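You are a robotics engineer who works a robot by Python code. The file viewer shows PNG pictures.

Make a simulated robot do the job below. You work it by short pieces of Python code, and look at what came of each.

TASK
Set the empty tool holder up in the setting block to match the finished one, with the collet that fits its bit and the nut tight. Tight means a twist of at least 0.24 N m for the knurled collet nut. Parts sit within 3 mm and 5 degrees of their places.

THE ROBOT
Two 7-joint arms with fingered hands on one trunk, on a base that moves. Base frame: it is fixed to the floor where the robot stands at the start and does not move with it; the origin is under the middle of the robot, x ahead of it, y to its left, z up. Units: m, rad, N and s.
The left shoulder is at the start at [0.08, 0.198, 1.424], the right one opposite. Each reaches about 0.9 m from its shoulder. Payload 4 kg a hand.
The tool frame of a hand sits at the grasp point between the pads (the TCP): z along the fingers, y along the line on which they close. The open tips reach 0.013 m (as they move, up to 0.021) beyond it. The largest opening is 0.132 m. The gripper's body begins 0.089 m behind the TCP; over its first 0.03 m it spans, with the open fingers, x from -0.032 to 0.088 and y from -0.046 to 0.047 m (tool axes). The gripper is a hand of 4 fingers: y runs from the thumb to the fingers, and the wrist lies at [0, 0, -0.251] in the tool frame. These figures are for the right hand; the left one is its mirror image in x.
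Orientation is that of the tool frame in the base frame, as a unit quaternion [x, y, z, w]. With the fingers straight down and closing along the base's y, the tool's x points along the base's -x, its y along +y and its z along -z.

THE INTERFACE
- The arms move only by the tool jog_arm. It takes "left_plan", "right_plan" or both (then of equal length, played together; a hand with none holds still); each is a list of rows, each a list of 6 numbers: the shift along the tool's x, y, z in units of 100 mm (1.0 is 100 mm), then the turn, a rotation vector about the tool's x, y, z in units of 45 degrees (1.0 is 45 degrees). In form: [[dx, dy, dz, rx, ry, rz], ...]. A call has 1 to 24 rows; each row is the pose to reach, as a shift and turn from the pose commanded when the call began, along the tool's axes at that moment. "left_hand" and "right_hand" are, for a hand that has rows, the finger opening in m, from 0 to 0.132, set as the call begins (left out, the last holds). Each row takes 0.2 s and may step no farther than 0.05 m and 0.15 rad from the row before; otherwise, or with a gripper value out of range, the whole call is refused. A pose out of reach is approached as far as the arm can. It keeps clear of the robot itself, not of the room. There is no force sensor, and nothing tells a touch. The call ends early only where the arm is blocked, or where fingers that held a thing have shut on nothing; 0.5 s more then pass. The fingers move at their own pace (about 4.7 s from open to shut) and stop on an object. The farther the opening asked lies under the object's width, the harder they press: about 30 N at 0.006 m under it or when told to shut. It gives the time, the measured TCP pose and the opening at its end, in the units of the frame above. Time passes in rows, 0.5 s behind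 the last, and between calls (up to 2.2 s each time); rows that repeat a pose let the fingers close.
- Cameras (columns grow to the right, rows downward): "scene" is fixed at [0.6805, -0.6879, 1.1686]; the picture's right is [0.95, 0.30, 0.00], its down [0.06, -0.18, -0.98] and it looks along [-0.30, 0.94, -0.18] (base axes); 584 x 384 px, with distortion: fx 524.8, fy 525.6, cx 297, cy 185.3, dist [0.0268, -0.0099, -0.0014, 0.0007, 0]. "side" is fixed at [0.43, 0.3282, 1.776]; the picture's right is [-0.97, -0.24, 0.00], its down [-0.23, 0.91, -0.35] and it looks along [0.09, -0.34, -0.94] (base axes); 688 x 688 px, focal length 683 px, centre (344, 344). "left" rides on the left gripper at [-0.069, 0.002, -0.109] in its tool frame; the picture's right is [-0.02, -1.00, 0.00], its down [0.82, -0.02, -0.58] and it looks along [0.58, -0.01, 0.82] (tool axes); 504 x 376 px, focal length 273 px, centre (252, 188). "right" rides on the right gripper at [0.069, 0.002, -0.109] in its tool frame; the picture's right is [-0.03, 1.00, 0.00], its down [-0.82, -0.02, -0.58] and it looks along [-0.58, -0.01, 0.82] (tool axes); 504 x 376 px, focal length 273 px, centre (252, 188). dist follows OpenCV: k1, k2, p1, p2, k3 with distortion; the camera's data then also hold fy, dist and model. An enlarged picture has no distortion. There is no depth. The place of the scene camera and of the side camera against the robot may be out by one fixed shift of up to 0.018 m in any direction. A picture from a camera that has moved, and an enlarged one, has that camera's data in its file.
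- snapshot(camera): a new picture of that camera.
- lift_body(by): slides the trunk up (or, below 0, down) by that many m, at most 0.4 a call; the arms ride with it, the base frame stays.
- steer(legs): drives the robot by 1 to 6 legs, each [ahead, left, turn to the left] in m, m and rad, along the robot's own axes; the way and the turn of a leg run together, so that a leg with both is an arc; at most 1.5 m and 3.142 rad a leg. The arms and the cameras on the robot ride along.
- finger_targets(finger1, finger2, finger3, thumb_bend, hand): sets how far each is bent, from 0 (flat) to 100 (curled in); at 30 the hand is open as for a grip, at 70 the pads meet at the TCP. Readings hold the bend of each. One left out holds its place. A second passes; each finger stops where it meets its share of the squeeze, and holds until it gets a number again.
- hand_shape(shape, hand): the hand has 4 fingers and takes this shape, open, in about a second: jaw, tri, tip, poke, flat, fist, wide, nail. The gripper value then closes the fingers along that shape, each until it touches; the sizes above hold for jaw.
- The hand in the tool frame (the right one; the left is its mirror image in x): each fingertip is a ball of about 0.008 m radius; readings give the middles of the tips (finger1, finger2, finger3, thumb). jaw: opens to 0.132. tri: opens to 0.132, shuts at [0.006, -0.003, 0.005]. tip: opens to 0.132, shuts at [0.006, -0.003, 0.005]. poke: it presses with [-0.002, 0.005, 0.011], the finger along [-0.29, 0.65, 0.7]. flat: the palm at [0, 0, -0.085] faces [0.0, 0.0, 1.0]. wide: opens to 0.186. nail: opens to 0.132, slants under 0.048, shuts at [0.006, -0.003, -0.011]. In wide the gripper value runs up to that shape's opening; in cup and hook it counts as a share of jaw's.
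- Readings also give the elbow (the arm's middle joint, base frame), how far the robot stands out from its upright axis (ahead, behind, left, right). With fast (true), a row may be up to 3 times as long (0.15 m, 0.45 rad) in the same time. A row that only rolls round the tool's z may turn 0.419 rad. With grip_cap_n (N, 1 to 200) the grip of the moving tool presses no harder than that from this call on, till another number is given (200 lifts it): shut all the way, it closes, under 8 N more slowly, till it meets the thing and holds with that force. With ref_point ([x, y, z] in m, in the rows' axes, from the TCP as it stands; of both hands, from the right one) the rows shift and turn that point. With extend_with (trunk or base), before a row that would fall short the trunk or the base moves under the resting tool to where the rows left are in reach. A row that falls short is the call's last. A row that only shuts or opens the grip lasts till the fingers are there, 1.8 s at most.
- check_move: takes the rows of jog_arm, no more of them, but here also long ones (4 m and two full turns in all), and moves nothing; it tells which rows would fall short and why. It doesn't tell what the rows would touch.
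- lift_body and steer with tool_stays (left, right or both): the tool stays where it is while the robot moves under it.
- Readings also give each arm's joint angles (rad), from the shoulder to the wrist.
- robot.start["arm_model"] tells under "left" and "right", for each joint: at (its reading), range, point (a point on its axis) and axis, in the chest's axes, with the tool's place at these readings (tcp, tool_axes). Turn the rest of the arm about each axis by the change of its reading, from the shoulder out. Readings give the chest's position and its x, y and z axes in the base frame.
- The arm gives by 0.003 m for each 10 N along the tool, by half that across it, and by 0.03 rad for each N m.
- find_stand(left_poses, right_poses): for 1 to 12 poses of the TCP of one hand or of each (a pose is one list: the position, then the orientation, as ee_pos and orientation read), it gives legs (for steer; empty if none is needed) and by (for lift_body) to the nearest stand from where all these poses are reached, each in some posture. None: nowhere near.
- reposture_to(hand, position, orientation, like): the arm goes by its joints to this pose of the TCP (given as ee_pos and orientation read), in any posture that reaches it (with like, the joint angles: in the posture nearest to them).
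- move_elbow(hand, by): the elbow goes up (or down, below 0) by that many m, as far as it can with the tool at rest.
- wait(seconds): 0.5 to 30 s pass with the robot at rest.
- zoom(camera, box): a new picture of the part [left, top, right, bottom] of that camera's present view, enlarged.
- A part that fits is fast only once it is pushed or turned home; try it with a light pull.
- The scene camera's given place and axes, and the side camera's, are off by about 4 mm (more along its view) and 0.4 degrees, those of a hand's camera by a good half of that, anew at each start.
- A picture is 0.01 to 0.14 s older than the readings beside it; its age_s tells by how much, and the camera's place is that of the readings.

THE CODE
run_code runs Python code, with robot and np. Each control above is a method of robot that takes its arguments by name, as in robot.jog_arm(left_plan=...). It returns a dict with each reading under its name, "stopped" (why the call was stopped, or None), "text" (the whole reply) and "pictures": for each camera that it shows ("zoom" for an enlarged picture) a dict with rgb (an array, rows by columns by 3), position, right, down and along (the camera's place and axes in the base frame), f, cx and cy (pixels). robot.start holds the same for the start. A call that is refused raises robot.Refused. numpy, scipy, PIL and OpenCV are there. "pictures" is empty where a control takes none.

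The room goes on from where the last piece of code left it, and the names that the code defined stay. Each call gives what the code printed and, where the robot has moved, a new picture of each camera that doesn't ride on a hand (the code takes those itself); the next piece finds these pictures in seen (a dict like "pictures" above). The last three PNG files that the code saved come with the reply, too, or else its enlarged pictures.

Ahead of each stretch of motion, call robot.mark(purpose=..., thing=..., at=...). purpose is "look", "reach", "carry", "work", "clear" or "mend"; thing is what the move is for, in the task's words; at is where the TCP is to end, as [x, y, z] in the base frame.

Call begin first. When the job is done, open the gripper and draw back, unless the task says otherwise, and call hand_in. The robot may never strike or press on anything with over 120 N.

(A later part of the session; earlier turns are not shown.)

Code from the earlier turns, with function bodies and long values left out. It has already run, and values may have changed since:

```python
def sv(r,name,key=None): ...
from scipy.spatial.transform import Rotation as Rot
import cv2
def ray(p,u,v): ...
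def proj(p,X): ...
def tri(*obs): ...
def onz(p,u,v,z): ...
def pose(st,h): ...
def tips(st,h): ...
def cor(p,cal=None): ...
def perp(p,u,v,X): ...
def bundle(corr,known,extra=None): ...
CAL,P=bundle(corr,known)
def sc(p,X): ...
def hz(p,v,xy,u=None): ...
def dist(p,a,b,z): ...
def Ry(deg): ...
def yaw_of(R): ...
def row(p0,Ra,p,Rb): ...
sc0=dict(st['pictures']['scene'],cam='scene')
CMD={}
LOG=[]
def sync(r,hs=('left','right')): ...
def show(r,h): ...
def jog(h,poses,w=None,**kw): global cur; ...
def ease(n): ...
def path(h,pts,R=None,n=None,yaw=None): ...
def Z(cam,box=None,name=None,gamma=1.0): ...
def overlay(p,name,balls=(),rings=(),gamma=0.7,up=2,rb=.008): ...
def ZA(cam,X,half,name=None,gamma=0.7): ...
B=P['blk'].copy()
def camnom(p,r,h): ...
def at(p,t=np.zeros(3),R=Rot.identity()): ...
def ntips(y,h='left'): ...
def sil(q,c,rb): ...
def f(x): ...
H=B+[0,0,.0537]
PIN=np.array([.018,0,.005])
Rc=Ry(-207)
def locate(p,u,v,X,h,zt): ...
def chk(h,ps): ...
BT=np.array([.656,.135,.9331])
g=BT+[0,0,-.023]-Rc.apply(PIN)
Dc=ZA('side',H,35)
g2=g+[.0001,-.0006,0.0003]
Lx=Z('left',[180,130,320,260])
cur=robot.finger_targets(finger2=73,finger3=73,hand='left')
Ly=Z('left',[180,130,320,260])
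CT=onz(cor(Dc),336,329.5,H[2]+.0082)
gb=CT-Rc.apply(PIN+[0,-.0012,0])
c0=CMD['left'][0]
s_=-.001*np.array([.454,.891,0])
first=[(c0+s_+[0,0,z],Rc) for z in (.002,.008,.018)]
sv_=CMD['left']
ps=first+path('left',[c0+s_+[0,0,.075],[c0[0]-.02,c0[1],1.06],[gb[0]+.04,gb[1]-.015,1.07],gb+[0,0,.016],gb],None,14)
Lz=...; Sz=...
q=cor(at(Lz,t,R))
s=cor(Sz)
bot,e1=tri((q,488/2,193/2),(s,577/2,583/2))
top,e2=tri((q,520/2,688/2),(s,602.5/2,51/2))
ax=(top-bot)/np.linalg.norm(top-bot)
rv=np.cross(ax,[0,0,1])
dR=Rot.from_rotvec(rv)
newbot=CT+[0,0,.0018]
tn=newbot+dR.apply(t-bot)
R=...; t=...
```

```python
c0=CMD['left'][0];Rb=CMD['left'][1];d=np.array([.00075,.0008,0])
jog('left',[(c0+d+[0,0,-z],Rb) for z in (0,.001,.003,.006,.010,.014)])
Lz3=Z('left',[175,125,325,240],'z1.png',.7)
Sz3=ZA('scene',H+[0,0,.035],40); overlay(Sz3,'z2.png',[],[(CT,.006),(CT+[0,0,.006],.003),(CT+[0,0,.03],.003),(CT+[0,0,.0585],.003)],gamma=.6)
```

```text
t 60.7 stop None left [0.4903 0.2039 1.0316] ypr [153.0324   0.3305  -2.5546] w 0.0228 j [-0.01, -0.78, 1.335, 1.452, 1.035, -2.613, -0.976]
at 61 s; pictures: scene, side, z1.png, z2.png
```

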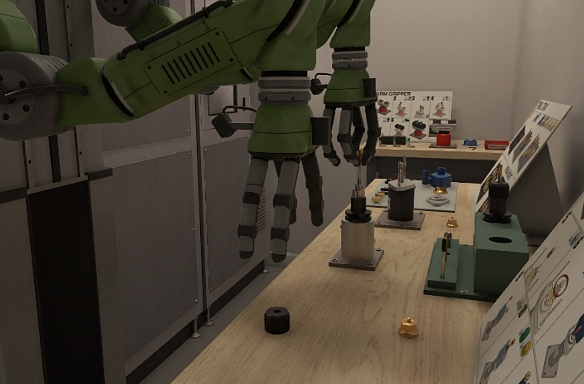

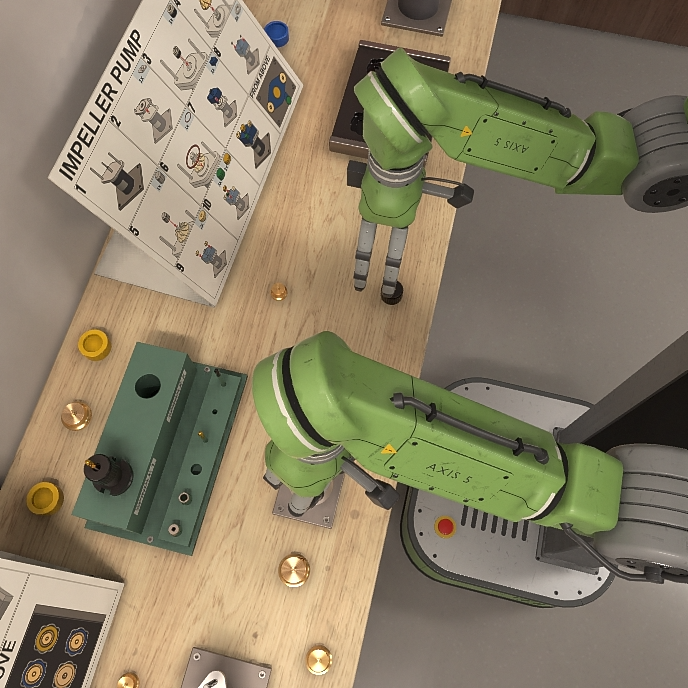

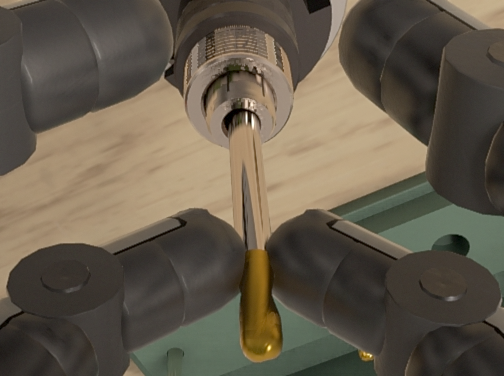

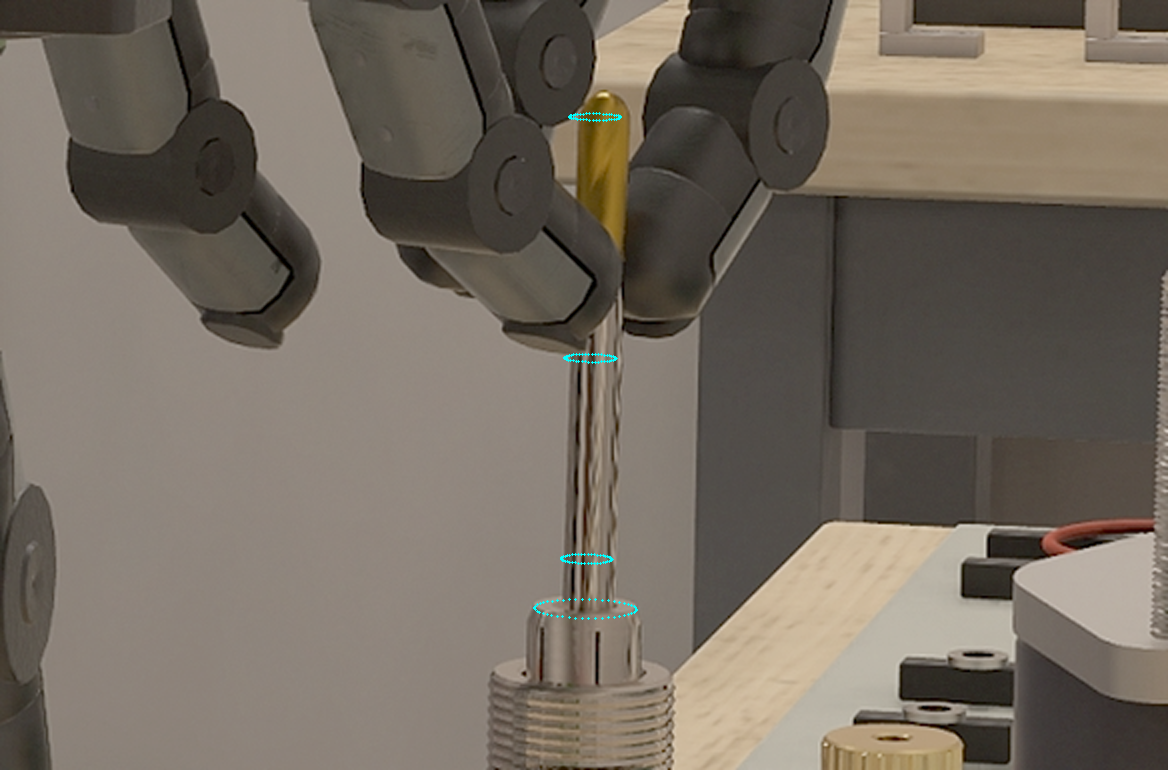

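```python
c0=CMD['left'][0];d=np.array([-.0009,-.0002,0])
jog('left',path('left',[c0+d+[0,0,-.008],c0+d+[0,0,-.0268]],None,7))
Sz4=ZA('scene',H+[0,0,.025],35); overlay(Sz4,'z1.png',[],[(CT,.006),(H+[0,0,.0434],.003)],gamma=.6,up=1)
robot.mark(purpose='clear',thing='long gold bit',at=[.44,.36,1.06])
jog('left',[CMD['left']],w=0.03)
Sz5=ZA('scene',H+[0,0,.025],35); overlay(Sz5,'z2.png',[],[(CT,.006),(H+[0,0,.0434],.003)],gamma=.6)
Rn=Z('right',None,'z3.png',.7);show(cur,'right')
```

```text
t 62.7 stop None left [0.4906 0.2034 1.006 ] ypr [153.0298   0.4419  -2.5813] w 0.0228 j [-0.009, -0.74, 1.215, 1.491, 0.96, -2.517, -1.051]
t 64.1 stop None left [0.4908 0.2032 1.0055] ypr [153.0298   0.4419  -2.5813] w 0.0293 j [-0.01, -0.738, 1.215, 1.491, 0.958, -2.515, -1.051]
t 64.1 stop None right [ 0.4816 -0.1169  0.9881] ypr [-0.1146  0.1146 -0.0001] w 0.1318 j [-0.267, -0.55, 0.932, 1.618, 2.021, 2.669, 0.717]
at 64 s; pictures: scene, side, z1.png, z2.png, z3.png
```

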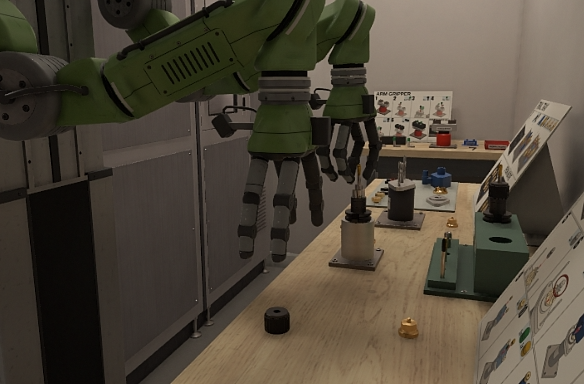

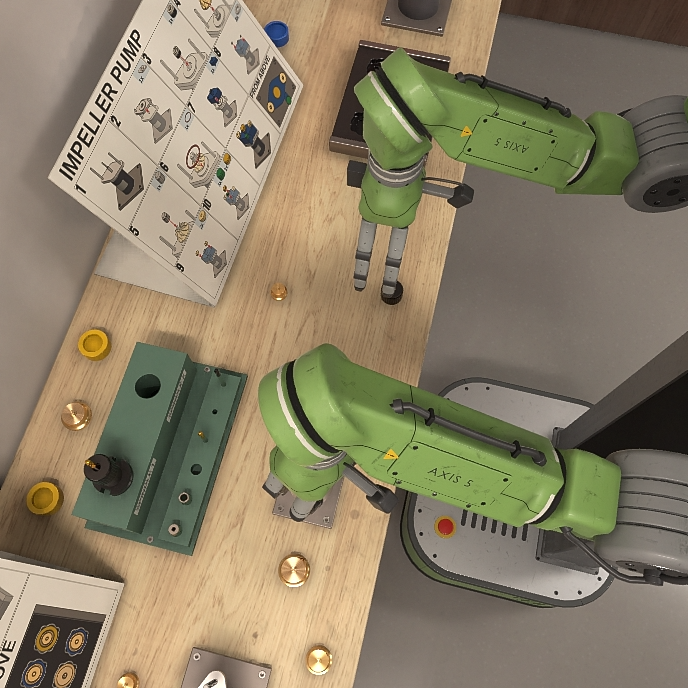

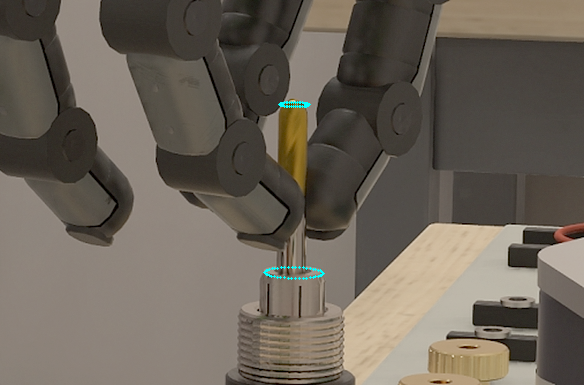

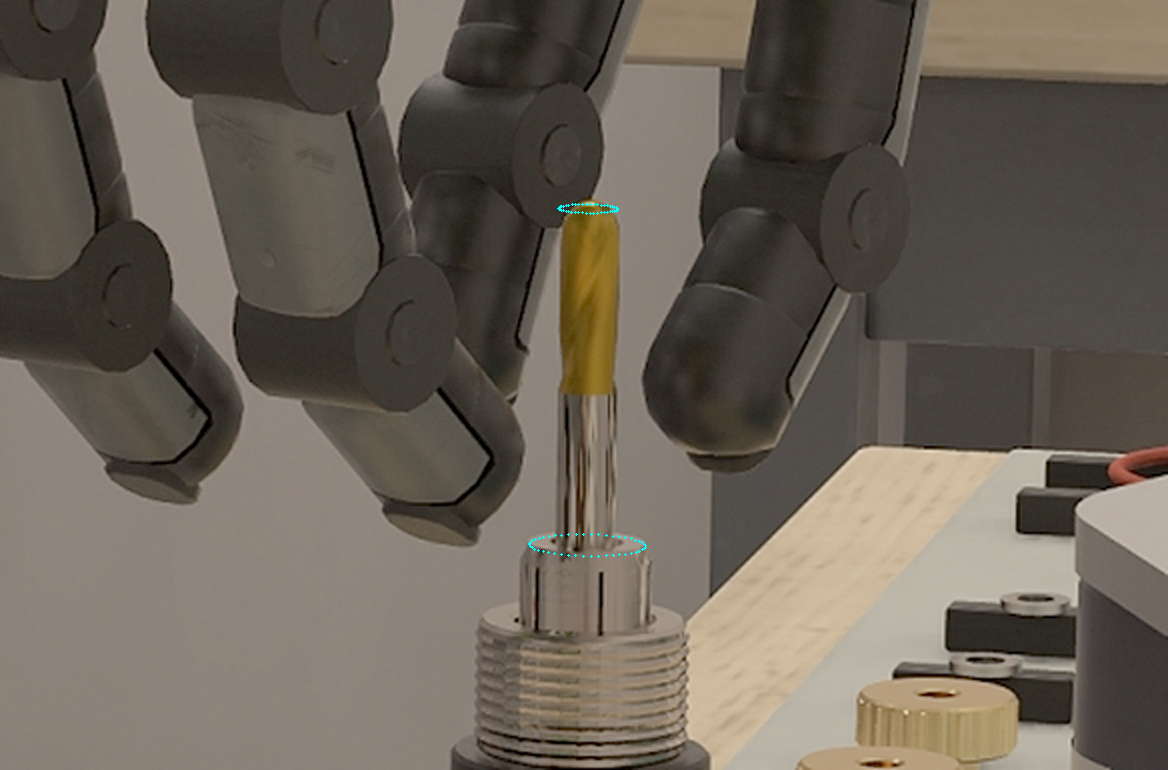

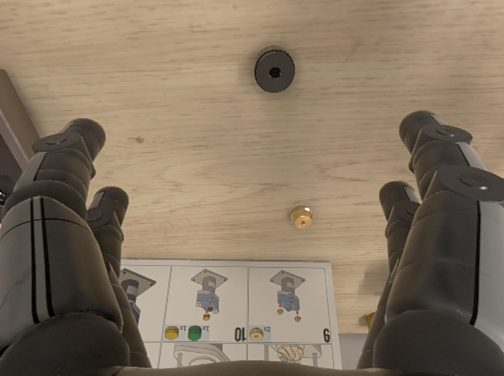

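```python
sync(cur,['right']); CMD['right']=(CMD['right'][0],Ry(-0.1))
N=P['nut'].copy(); gn=N+[0,0,-.0105+.005]
robot.mark(purpose='reach',thing='knurled collet nut',at=list(map(float,gn)))
cl=CMD['left'][0]
pl=path('left',[cl+[-.035,.018,.025],cl+[-.07,.05,.05],[.39,.40,1.05]],Ry(-190),17)
pr=path('right',[gn+[0,0,.09],gn+[0,0,.028]],Ry(100),17)
def jog2(pl,pr,**kw):
    global cur
    cur=robot.jog_arm(left_plan=[row(*CMD['left'],p,R) for p,R in pl],right_plan=[row(*CMD['right'],p,R) for p,R in pr],**kw);LOG.append(cur)
    CMD['left']=pl[-1];CMD['right']=pr[-1]
    if cur['stopped']: print(cur['text']);sync(cur)
    show(cur,'left');show(cur,'right')
if chk('left',pl) and chk('right',pr):
    jog2(pl,pr,right_hand=0.04)
    t,R=CMD['right'][0],pose(cur,'right')[1];print(t)
    Ra1=Z('right',[130,70,370,250]);overlay(at(Ra1,t,R),'z1.png',R.apply(ntips(.028,'right'))+t,[(N,.0145),(N,.0047)])
    Sa1=ZA('scene',N+[0,0,.012],55); overlay(Sa1,'z2.png',R.apply(ntips(.028,'right'))+t,[(N,.0145)],gamma=.6)
    Dd=ZA('side',H+[0,0,.015],30);overlay(Dd,'z3.png',[],[(H,.011),(CT,.006),(H+[0,0,.041],.003)],up=1)
```

```text
["left hand would fall short: row 7, 8, 9, 10, 11, 12, 13, 14, 15, 16, 17 (row 7: the arm would meet the robot's body; short by 0.008 m and 0.017 rad; no clear posture reaches the last pose from here; it does with the base 0.1 m ahead and 0.0 to the left; it does with the tool turned by [0.262, -0.052, 0.0] rad about the base axes; with extend_with the robot looks for a place from which the rows are in reach)"]
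at 64 s; pictures: scene, side
```

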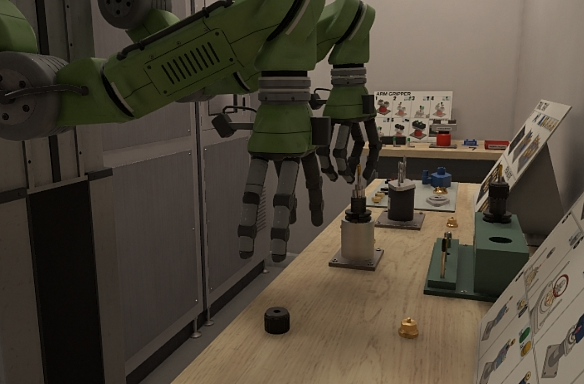

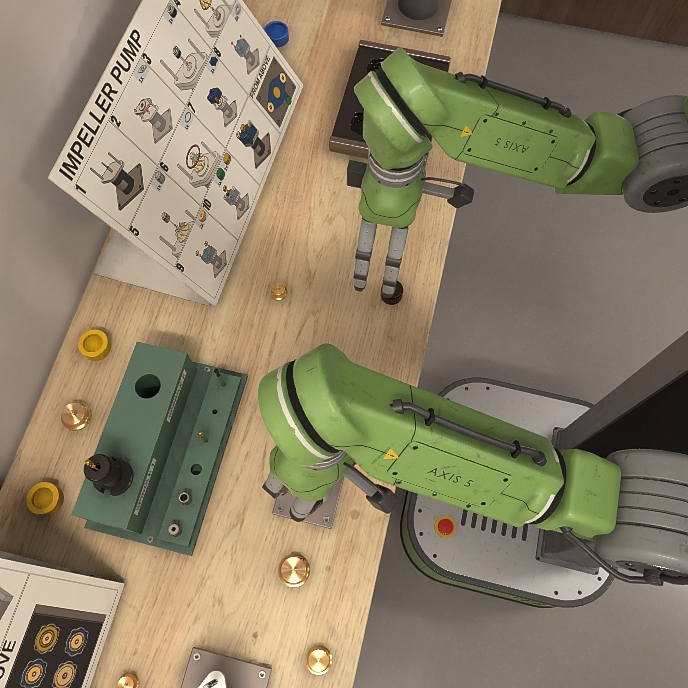

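```python
print('stud top',hz(sc0,157,[.549,.47]))
for end in ([.46,.47,1.055],[.49,.48,1.055],[.52,.49,1.06]):
    pl=path('left',[cl+[-.015,.008,.05],cl+[-.01,.05,.06],end],Ry(-190),17)
    okl=chk('left',pl)
    if okl: break
print(np.array([p for p,R in pl[:6]]))
if okl and chk('right',pr):
    jog2(pl,pr,right_hand=0.04)
    t,R=CMD['right'][0],pose(cur,'right')[1];print(t)
    Ra1=Z('right',[130,70,370,250]);overlay(at(Ra1,t,R),'z1.png',R.apply(ntips(.028,'right'))+t,[(N,.0145),(N,.0047)])
    Sa1=ZA('scene',N+[0,0,.012],55); overlay(Sa1,'z2.png',R.apply(ntips(.028,'right'))+t,[(N,.0145)],gamma=.6)
    Dd=ZA('side',H+[0,0,.015],30);overlay(Dd,'z3.png',[],[(H,.011),(CT,.006),(H+[0,0,.041],.003)],up=1)
```

```text
stud top 1.0005
["left hand would fall short: row 8, 9, 10, 11, 12, 13, 14, 15, 16, 17 (row 8: the arm would meet the robot's body; short by 0.016 m and 0.017 rad; another posture of the arm reaches the last pose; with extend_with the robot looks for a place from which the rows are in reach)"]
["left hand would fall short: row 7, 8, 9, 10, 11, 12, 13, 14, 15, 16, 17 (row 7: the arm would meet the robot's body; short by 0.003 m and 0.0 rad; another posture of the arm reaches the last pose; with extend_with the robot looks for a place from which the rows are in reach)"]
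["left hand would fall short: row 7, 8, 9, 10, 11, 12, 13, 14, 15, 16, 17 (row 7: the arm would meet the robot's body; short by 0.003 m and 0.0 rad; another posture of the arm reaches the last pose; with extend_with the robot looks for a place from which the rows are in reach)"]
[[0.489  0.204  1.01  ]
 [0.4874 0.2056 1.0158]
 [0.4857 0.2081 1.0221]
 [0.4843 0.2119 1.0287]
 [0.4832 0.2176 1.0351]
 [0.4827 0.2258 1.0412]]
at 64 s; pictures: scene, side
```

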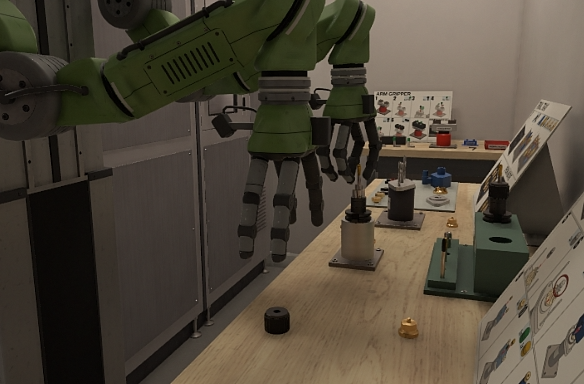

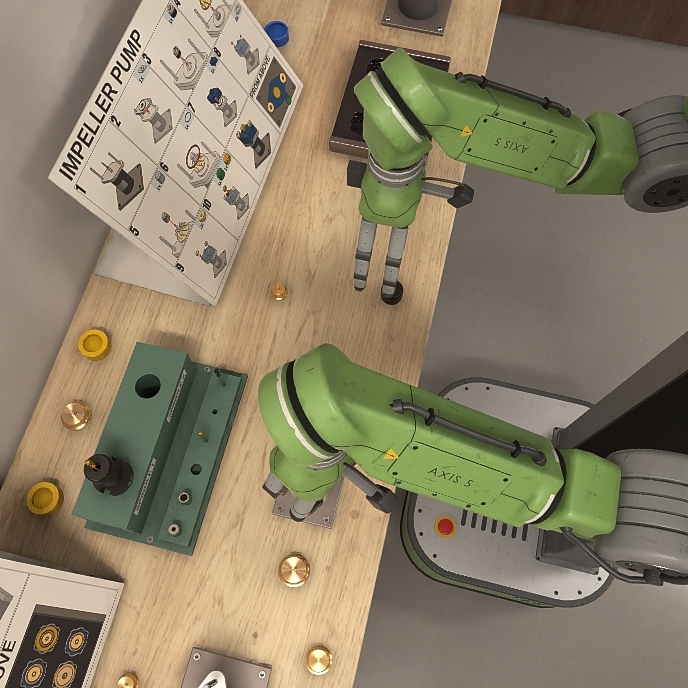

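```python
for ox in (.09,.12,.15):
    pl=path('left',[cl+[0,0,.06],cl+[ox*.6,0,.06],cl+[ox,.14,.055],[.48,.48,1.05]],Ry(-190),17)
    okl=chk('left',pl)
    if okl: break
print(np.array([p for p,R in pl]))
cle=min(np.min(np.linalg.norm((R.apply(ntips(.023))+p-CT)[:,:2],axis=1)) for p,R in pl if p[2]<1.042);print(cle)
if okl and cle>.016 and chk('right',pr):
    jog2(pl,pr,right_hand=0.04)
    t,R=CMD['right'][0],pose(cur,'right')[1];print(t)
    Ra1=Z('right',[130,70,370,250]);overlay(at(Ra1,t,R),'z1.png',R.apply(ntips(.028,'right'))+t,[(N,.0145),(N,.0047)])
    Sa1=ZA('scene',N+[0,0,.012],55); overlay(Sa1,'z2.png',R.apply(ntips(.028,'right'))+t,[(N,.0145)],gamma=.6)
    Dd=ZA('side',H+[0,0,.015],30);overlay(Dd,'z3.png',[],[(H,.011),(CT,.006),(H+[0,0,.041],.003)],up=1)
```

```text
['every row is in reach']
[[0.4908 0.2031 1.0128]
 [0.4922 0.2034 1.0213]
 [0.495  0.2042 1.03  ]
 [0.4994 0.2062 1.0382]
 [0.5056 0.2105 1.0455]
 [0.5131 0.2178 1.0513]
 [0.5213 0.2293 1.0556]
 [0.5291 0.2455 1.0583]
 [0.5355 0.2665 1.0597]
 [0.5393 0.292  1.0598]
 [0.5397 0.3208 1.0592]
 [0.5362 0.3515 1.0579]
 [0.5289 0.3824 1.0563]
 [0.5185 0.412  1.0546]
 [0.5059 0.4387 1.0529]
 [0.4926 0.4616 1.0513]
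 [0.48   0.48   1.05  ]]
0.016923172824413305
['every row is in reach']
t 68.7 stop None left [0.4798 0.4802 1.0495] ypr [169.9018   0.1242   0.1041] w 0.0292 j [0.775, -0.293, 1.274, 1.025, 1.133, -2.679, -1.391]
t 68.7 stop None right [ 0.4622 -0.101   0.8967] ypr [100.0661   0.1473   0.1757] w 0.0401 j [-0.34, -0.599, 0.841, 1.485, 2.396, 2.145, -0.578]
[ 0.4627 -0.0997  0.8976]
at 69 s; pictures: scene, side, z1.png, z2.png, z3.png
```

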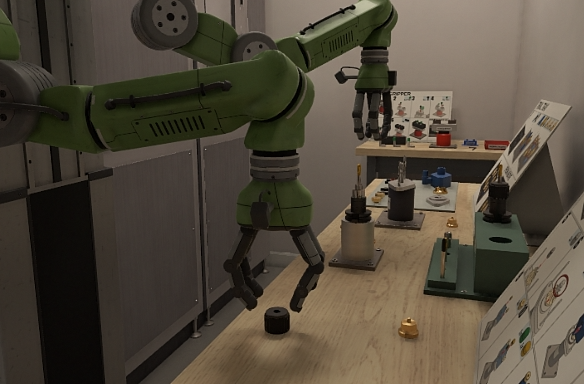

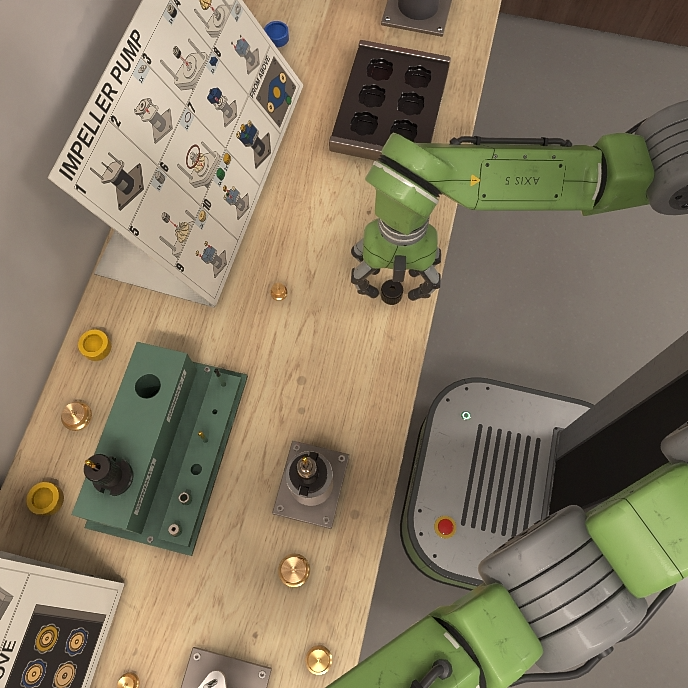

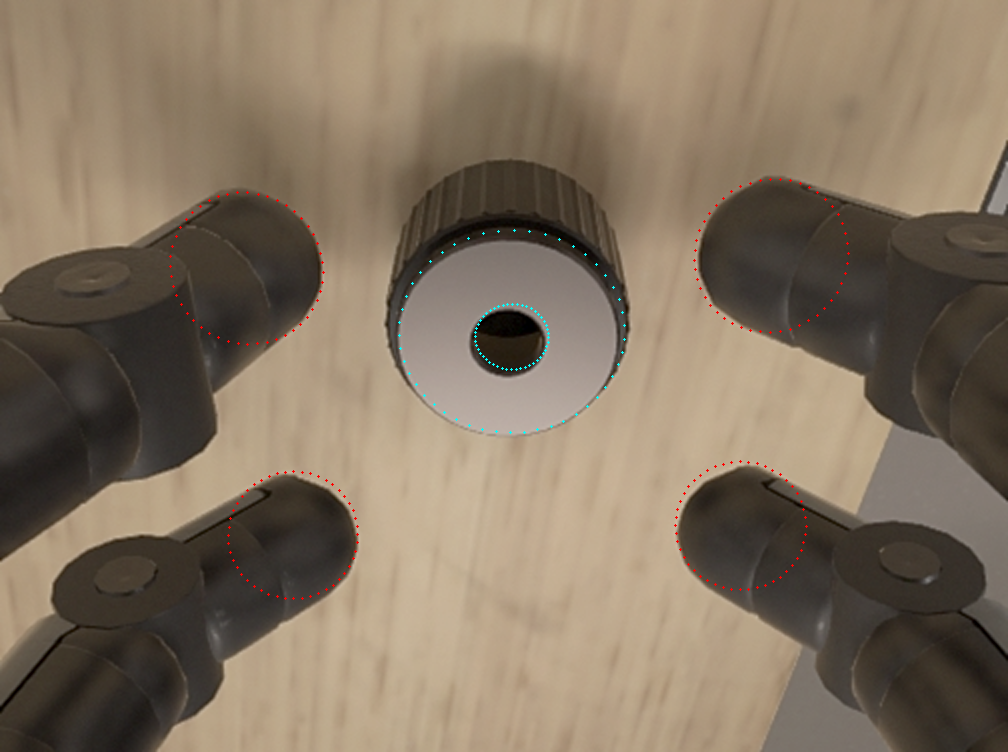

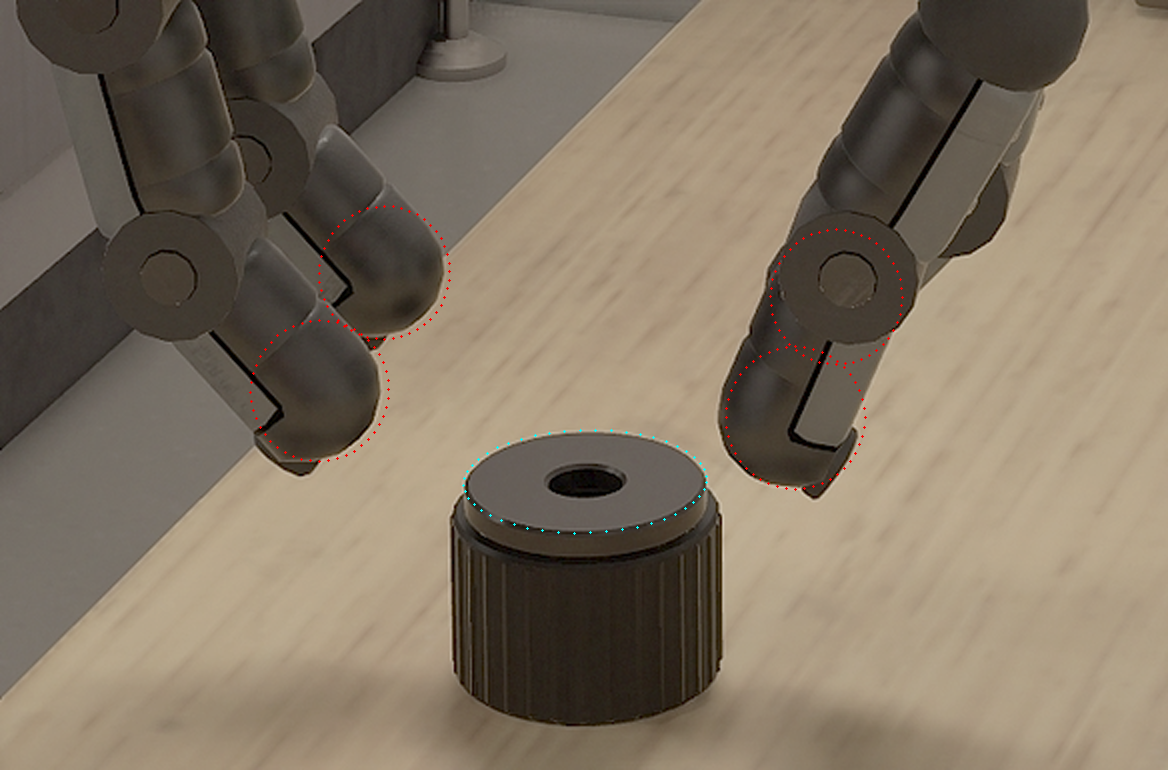

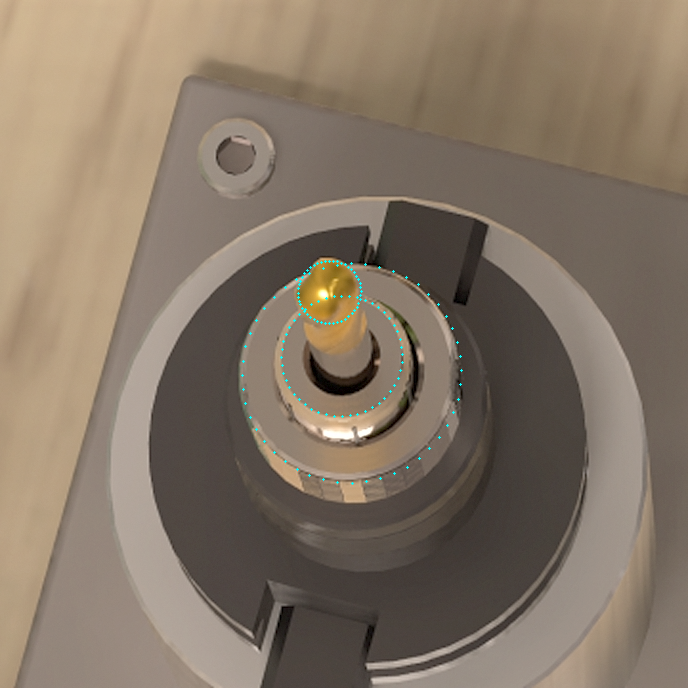

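```python
CMD['right']=(CMD['right'][0]-[.0004,.0006,0],CMD['right'][1])
jog('right',path('right',[gn+[0,0,.015],gn],None,5),w=0.028)
jog('right',[CMD['right']],w=0.006,grip_cap_n=12)
print(cur['right_fingertips'],cur['right_bend'])
t,R=CMD['right'][0],pose(cur,'right')[1]
Ra2=Z('right',[150,110,350,260]);overlay(at(Ra2,t,R),'z1.png',[],[(N,.0145),(N,.0047)])
Sa2=ZA('scene',N+[0,0,0],45); overlay(Sa2,'z2.png',[],[(N,.0145)],gamma=.6)
```

```text
t 70.0 stop None right [ 0.4621 -0.1001  0.8688] ypr [100.0661   0.1473   0.1757] w 0.0284 j [-0.344, -0.559, 0.761, 1.454, 2.457, 2.039, -0.513]
t 71.3 stop None right [ 0.4624 -0.1     0.8689] ypr [99.9783  0.1473  0.1755] w 0.0124 j [-0.344, -0.559, 0.761, 1.454, 2.459, 2.037, -0.513]
[[0.0182, 0.01, 0.0028], [-0.0187, 0.0078, 0.0028], [-0.0177, -0.0098, 0.0031], [0.0189, -0.0108, 0.0045]] [70.0, 71.0, 70.0, 67.0]
at 71 s; pictures: scene, side, z1.png, z2.png
```

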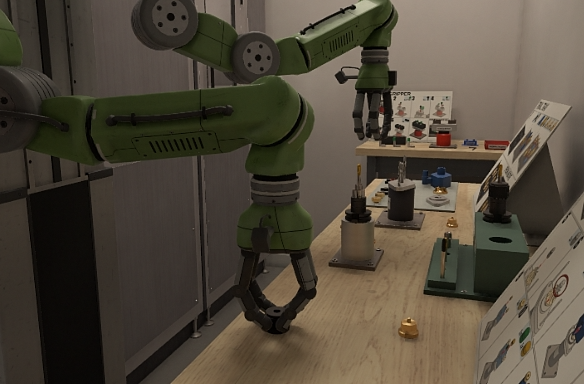

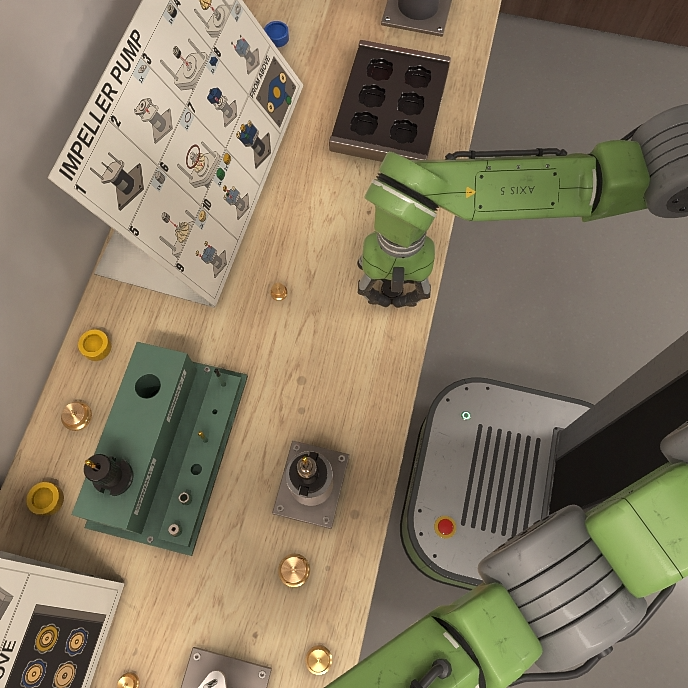

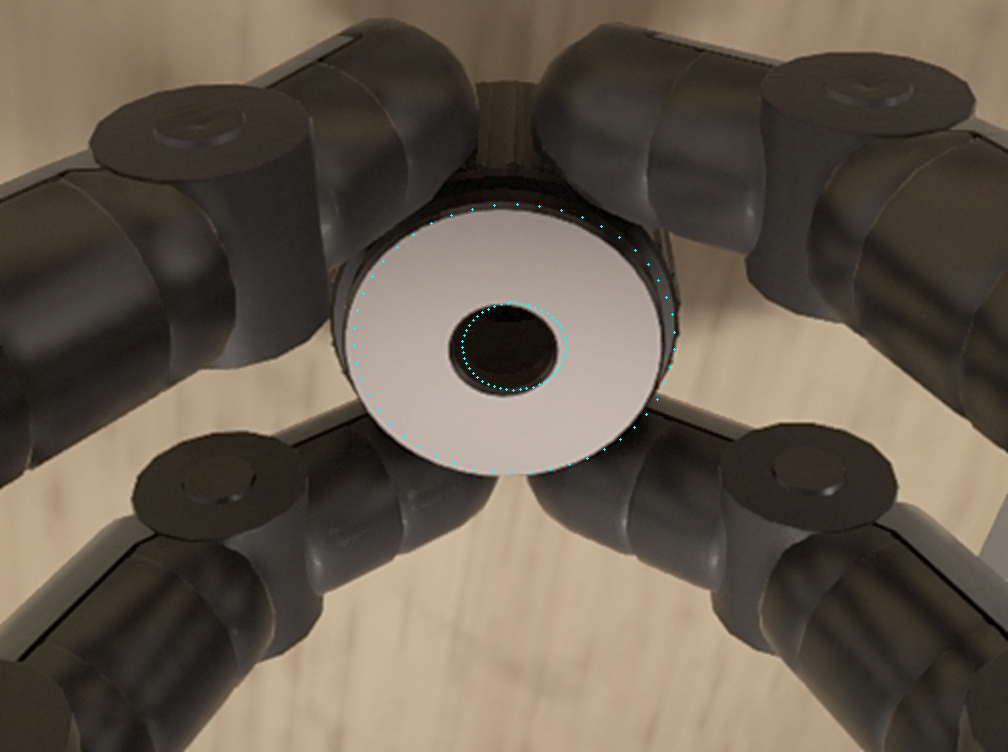

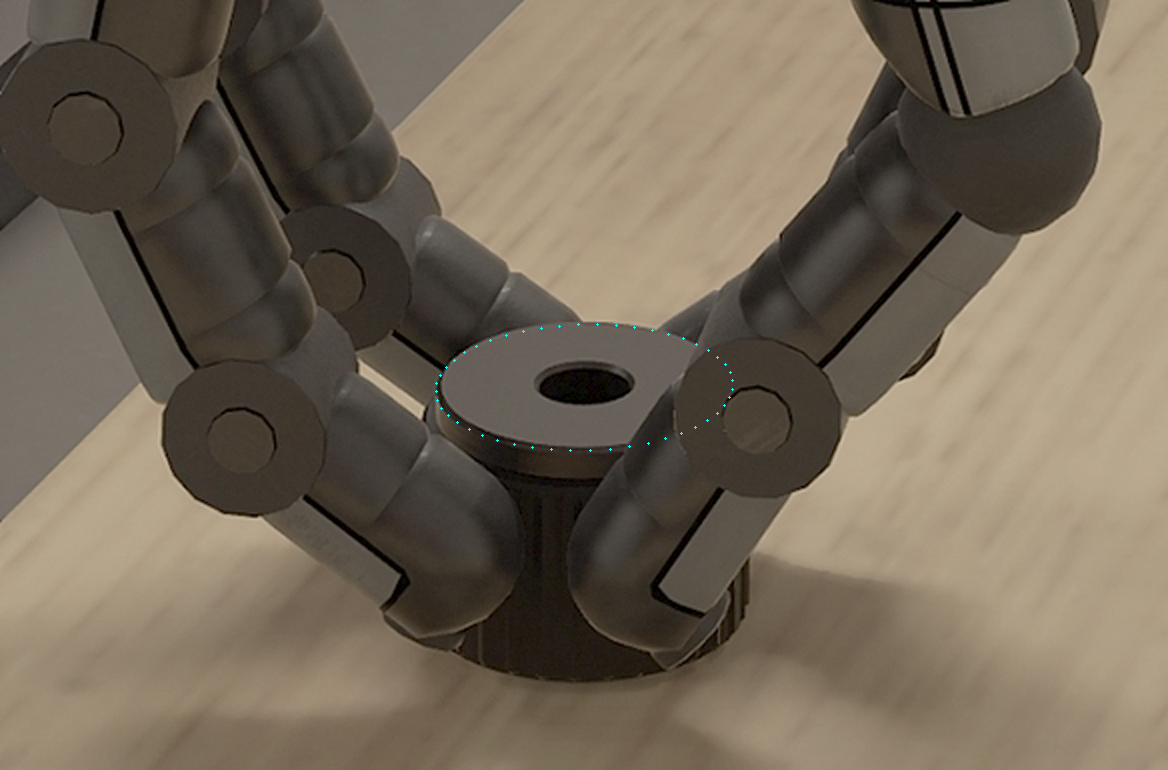

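```python
H=np.array([.5066,.1949,.9793])
robot.mark(purpose='carry',thing='knurled collet nut',at=[.5066,.1949,.99])
c0=CMD['right'][0]
jog('right',path('right',[c0+[0,0,.015]],None,3))
Ra3=Z('right',[150,110,350,260],'z3.png',.7)
def shift(a,b,box):
    x0,y0,x1,y1=box; A=cv2.cvtColor(a['rgb'],cv2.COLOR_RGB2GRAY);Bq=cv2.cvtColor(b['rgb'],cv2.COLOR_RGB2GRAY)
    m=cv2.matchTemplate(Bq,A[y0:y1,x0:x1],cv2.TM_CCOEFF_NORMED);_,v,_,l=cv2.minMaxLoc(m);return l[0]-x0,l[1]-y0,v
sh=shift(Ra2,Ra3,(205,135,300,215));print(sh,cur['right_fingertips'])
c0=CMD['right'][0];ga=np.r_[H[:2],1.047]
ps=path('right',[c0+[0,0,.1],[.48,.0,1.06],ga+[0,-.04,.025],ga+[0,0,.012],ga],None,20,yaw=120)
if abs(sh[0])+abs(sh[1])<6 and chk('right',ps):
    jog('right',ps);print(cur['right_fingertips'],cur['right_bend']);print(cur['text'])
    t,R=CMD['right'][0],pose(cur,'right')[1]
    Ra4=Z('right',[150,110,350,260]);print(shift(Ra2,Ra4,(205,135,300,215)))
    Ra5=Z('right',[100,30,400,255]);overlay(at(Ra5,t,R),'z1.png',[],[(B,.0286),(H,.011),(P['bs1'],.0035),(P['bs2'],.0035),(P['bs3'],.0035),(t+[0,0,.0059],.0145)])
    Sa5=ZA('scene',H+[0,0,.04],45); overlay(Sa5,'z2.png',[],[(H,.011),(t+[0,0,.0059],.0145),(t+[0,0,-.0178],.016)],gamma=.6)
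    Da5=ZA('side',H+[0,0,.04],40,'z3.png',.7)
```

```text
t 72.2 stop None right [ 0.4623 -0.1007  0.8853] ypr [100.0661   0.1473   0.1757] w 0.0113 j [-0.34, -0.579, 0.801, 1.473, 2.426, 2.094, -0.548]
(-1, -1, 0.9391661882400513) [[0.0183, 0.0088, 0.0041], [-0.0187, 0.0078, 0.0028], [-0.0177, -0.0098, 0.0031], [0.0195, -0.0114, 0.0035]]
['every row is in reach']
t 76.7 stop None right [0.5066 0.1938 1.0467] ypr [-140.0141   -0.0293   -0.2545] w 0.0099 j [-0.892, 0.148, 1.145, 0.545, 2.29, 2.323, -2.232]
[[0.0183, 0.0088, 0.0041], [-0.0187, 0.0078, 0.0028], [-0.0177, -0.0093, 0.0043], [0.0199, -0.011, 0.0032]] [70.0, 71.0, 70.0, 67.0]
time: 76.7
left_ee_pos: [0.4799, 0.4803, 1.0495]
left_orientation: [0.996, -0.088, 0.001, 0.001]
left_gripper_width: 0.0292
left_shape: tri
left_bend: [61.0, 61.0, 61.0, 61.0]
left_fingertips: [[-0.0166, 0.0238, 0.0063], [0.0181, 0.0231, 0.0045], [0.0179, -0.0235, 0.0048], [-0.0176, -0.0233, 0.0064]]
left_joint angles: [0.775, -0.3, 1.281, 1.028, 1.133, -2.681, -1.389]
left_elbow: [0.2699, 0.274, 1.2037]
right_ee_pos: [0.5066, 0.1938, 1.0467]
right_orientation: [0.94, 0.342, -0.001, -0.002]
right_gripper_width: 0.0099
right_shape: jaw
right_bend: [70.0, 71.0, 70.0, 67.0]
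right_fingertips: [[0.0183, 0.0088, 0.0041], [-0.0187, 0.0078, 0.0028], [-0.0177, -0.0093, 0.0043], [0.0199, -0.011, 0.0032]]
right_joint angles: [-0.892, 0.148, 1.145, 0.545, 2.29, 2.323, -2.232]
right_elbow: [0.3141, -0.0453, 1.2542]
right joints allow a turn about the tool's z of: [5.585, -0.873]
trunk travel left (down, up): [-0.836, 0.004]
robot x, y, heading: [0.1111, 0.0027, -0.002]
stands out: [0.477, 0.275, 0.547, 0.291]
chest position: [0.1129, 0.0027, 1.4299]
chest axes: [[1.0, 0.0, -0.0017], [0.0, 1.0, -0.0017], [0.0017, 0.0017, 1.0]]
(-117, 17, 0.4861060678958893)
at 77 s; pictures: scene, side, z1.png, z2.png, z3.png
```

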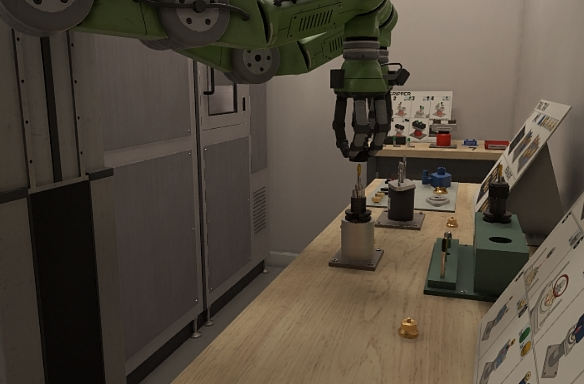

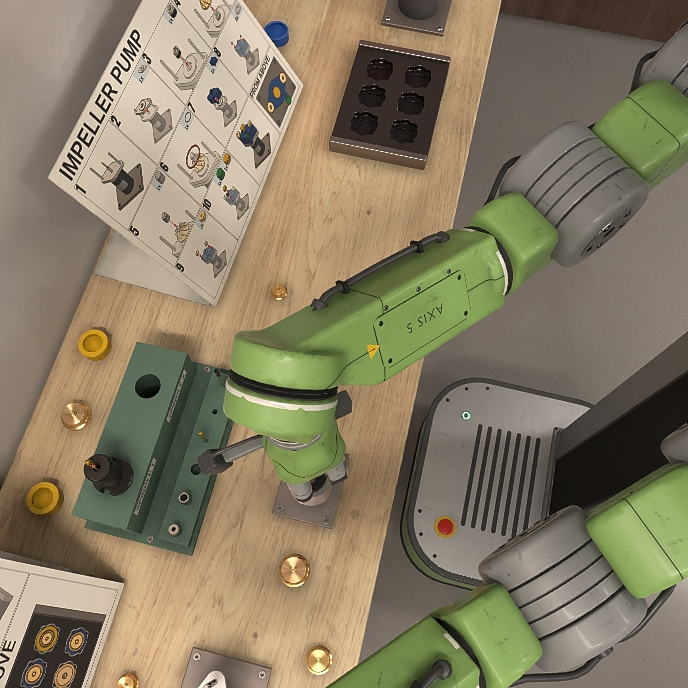

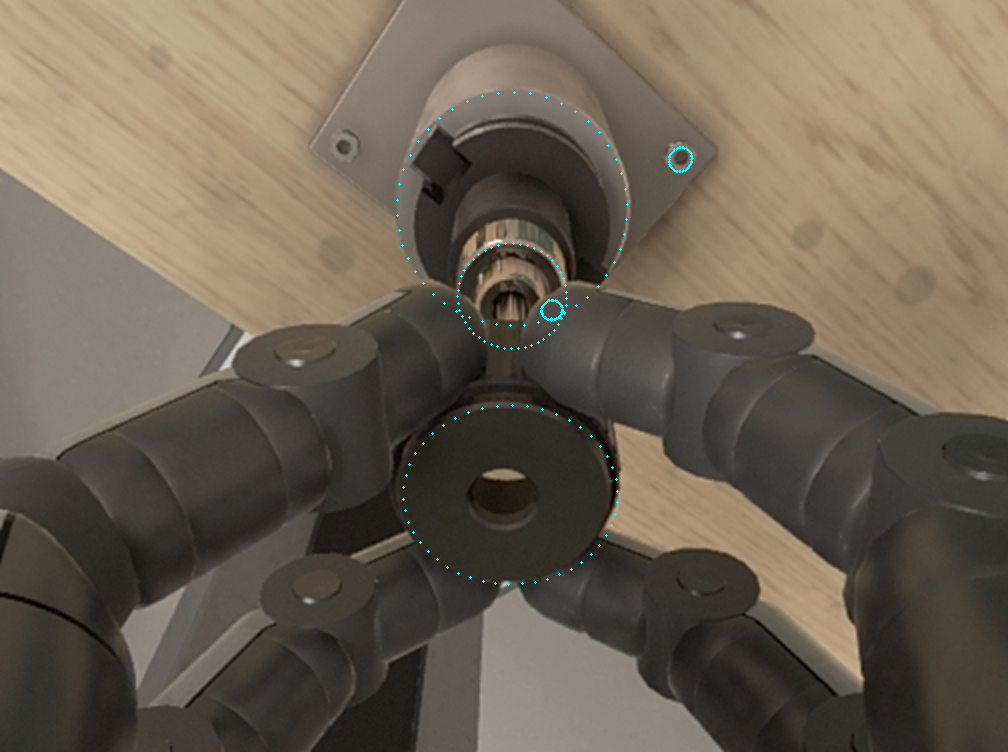

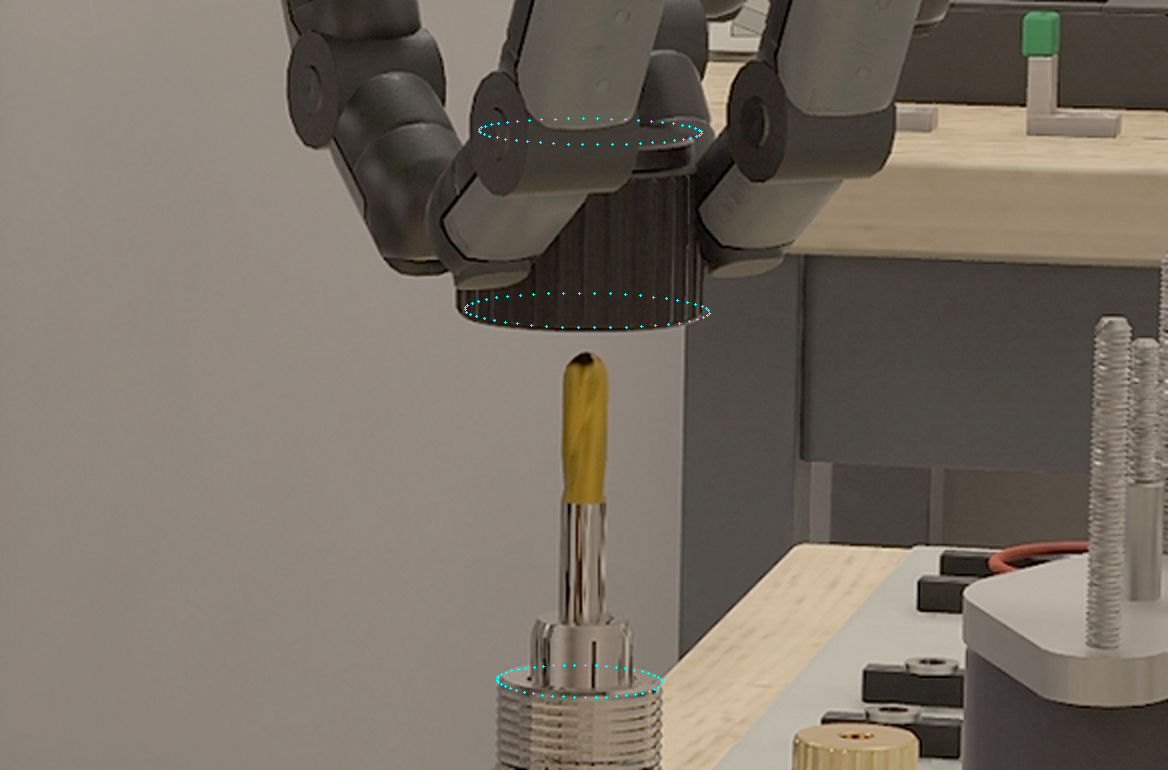

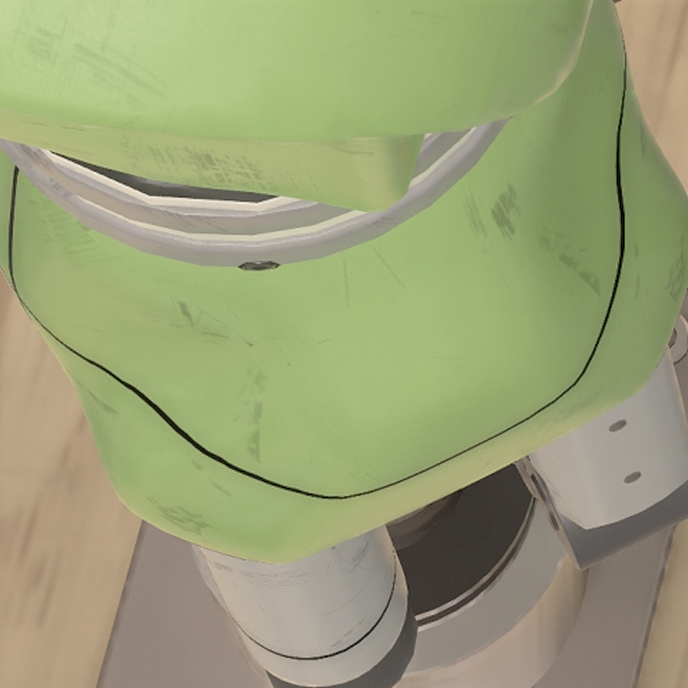

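```python
c0=CMD['right'][0];d=np.array([.001,.0001,0])
ps=path('right',[c0+d+[0,0,-.01],c0+d+[.00024,.00034,-.047]],None,10,yaw=35)
jog('right',ps);print(cur['right_fingertips'],cur['right_bend'])
t,R=CMD['right'][0],pose(cur,'right')[1];print(t)
Ra6=Z('right',[140,70,360,235]);overlay(at(Ra6,t,R),'z1.png',[],[(B,.0286),(H+[0,0,-.04],.023),(np.r_[H[:2],t[2]+.0059],.0145),(np.r_[CT[:2],1.0205],.003)])
Sa6=ZA('scene',H+[0,0,.015],35); overlay(Sa6,'z2.png',[],[(H,.011),(np.r_[H[:2],t[2]+.0059],.0145),(np.r_[H[:2],t[2]-.0178],.016)],gamma=.6)
```

```text
t 79.2 stop None right [0.5066 0.1951 0.9994] ypr [-104.793     0.0699   -0.0908] w 0.0099 j [-0.892, 0.141, 1.091, 0.485, 2.409, 2.128, -2.724]
[[0.0183, 0.0088, 0.0041], [-0.0187, 0.0078, 0.0028], [-0.0177, -0.0093, 0.0043], [0.019, -0.0107, 0.0041]] [70.0, 71.0, 70.0, 67.0]
[0.5078 0.1953 1.    ]
at 79 s; pictures: scene, side, z1.png, z2.png
```

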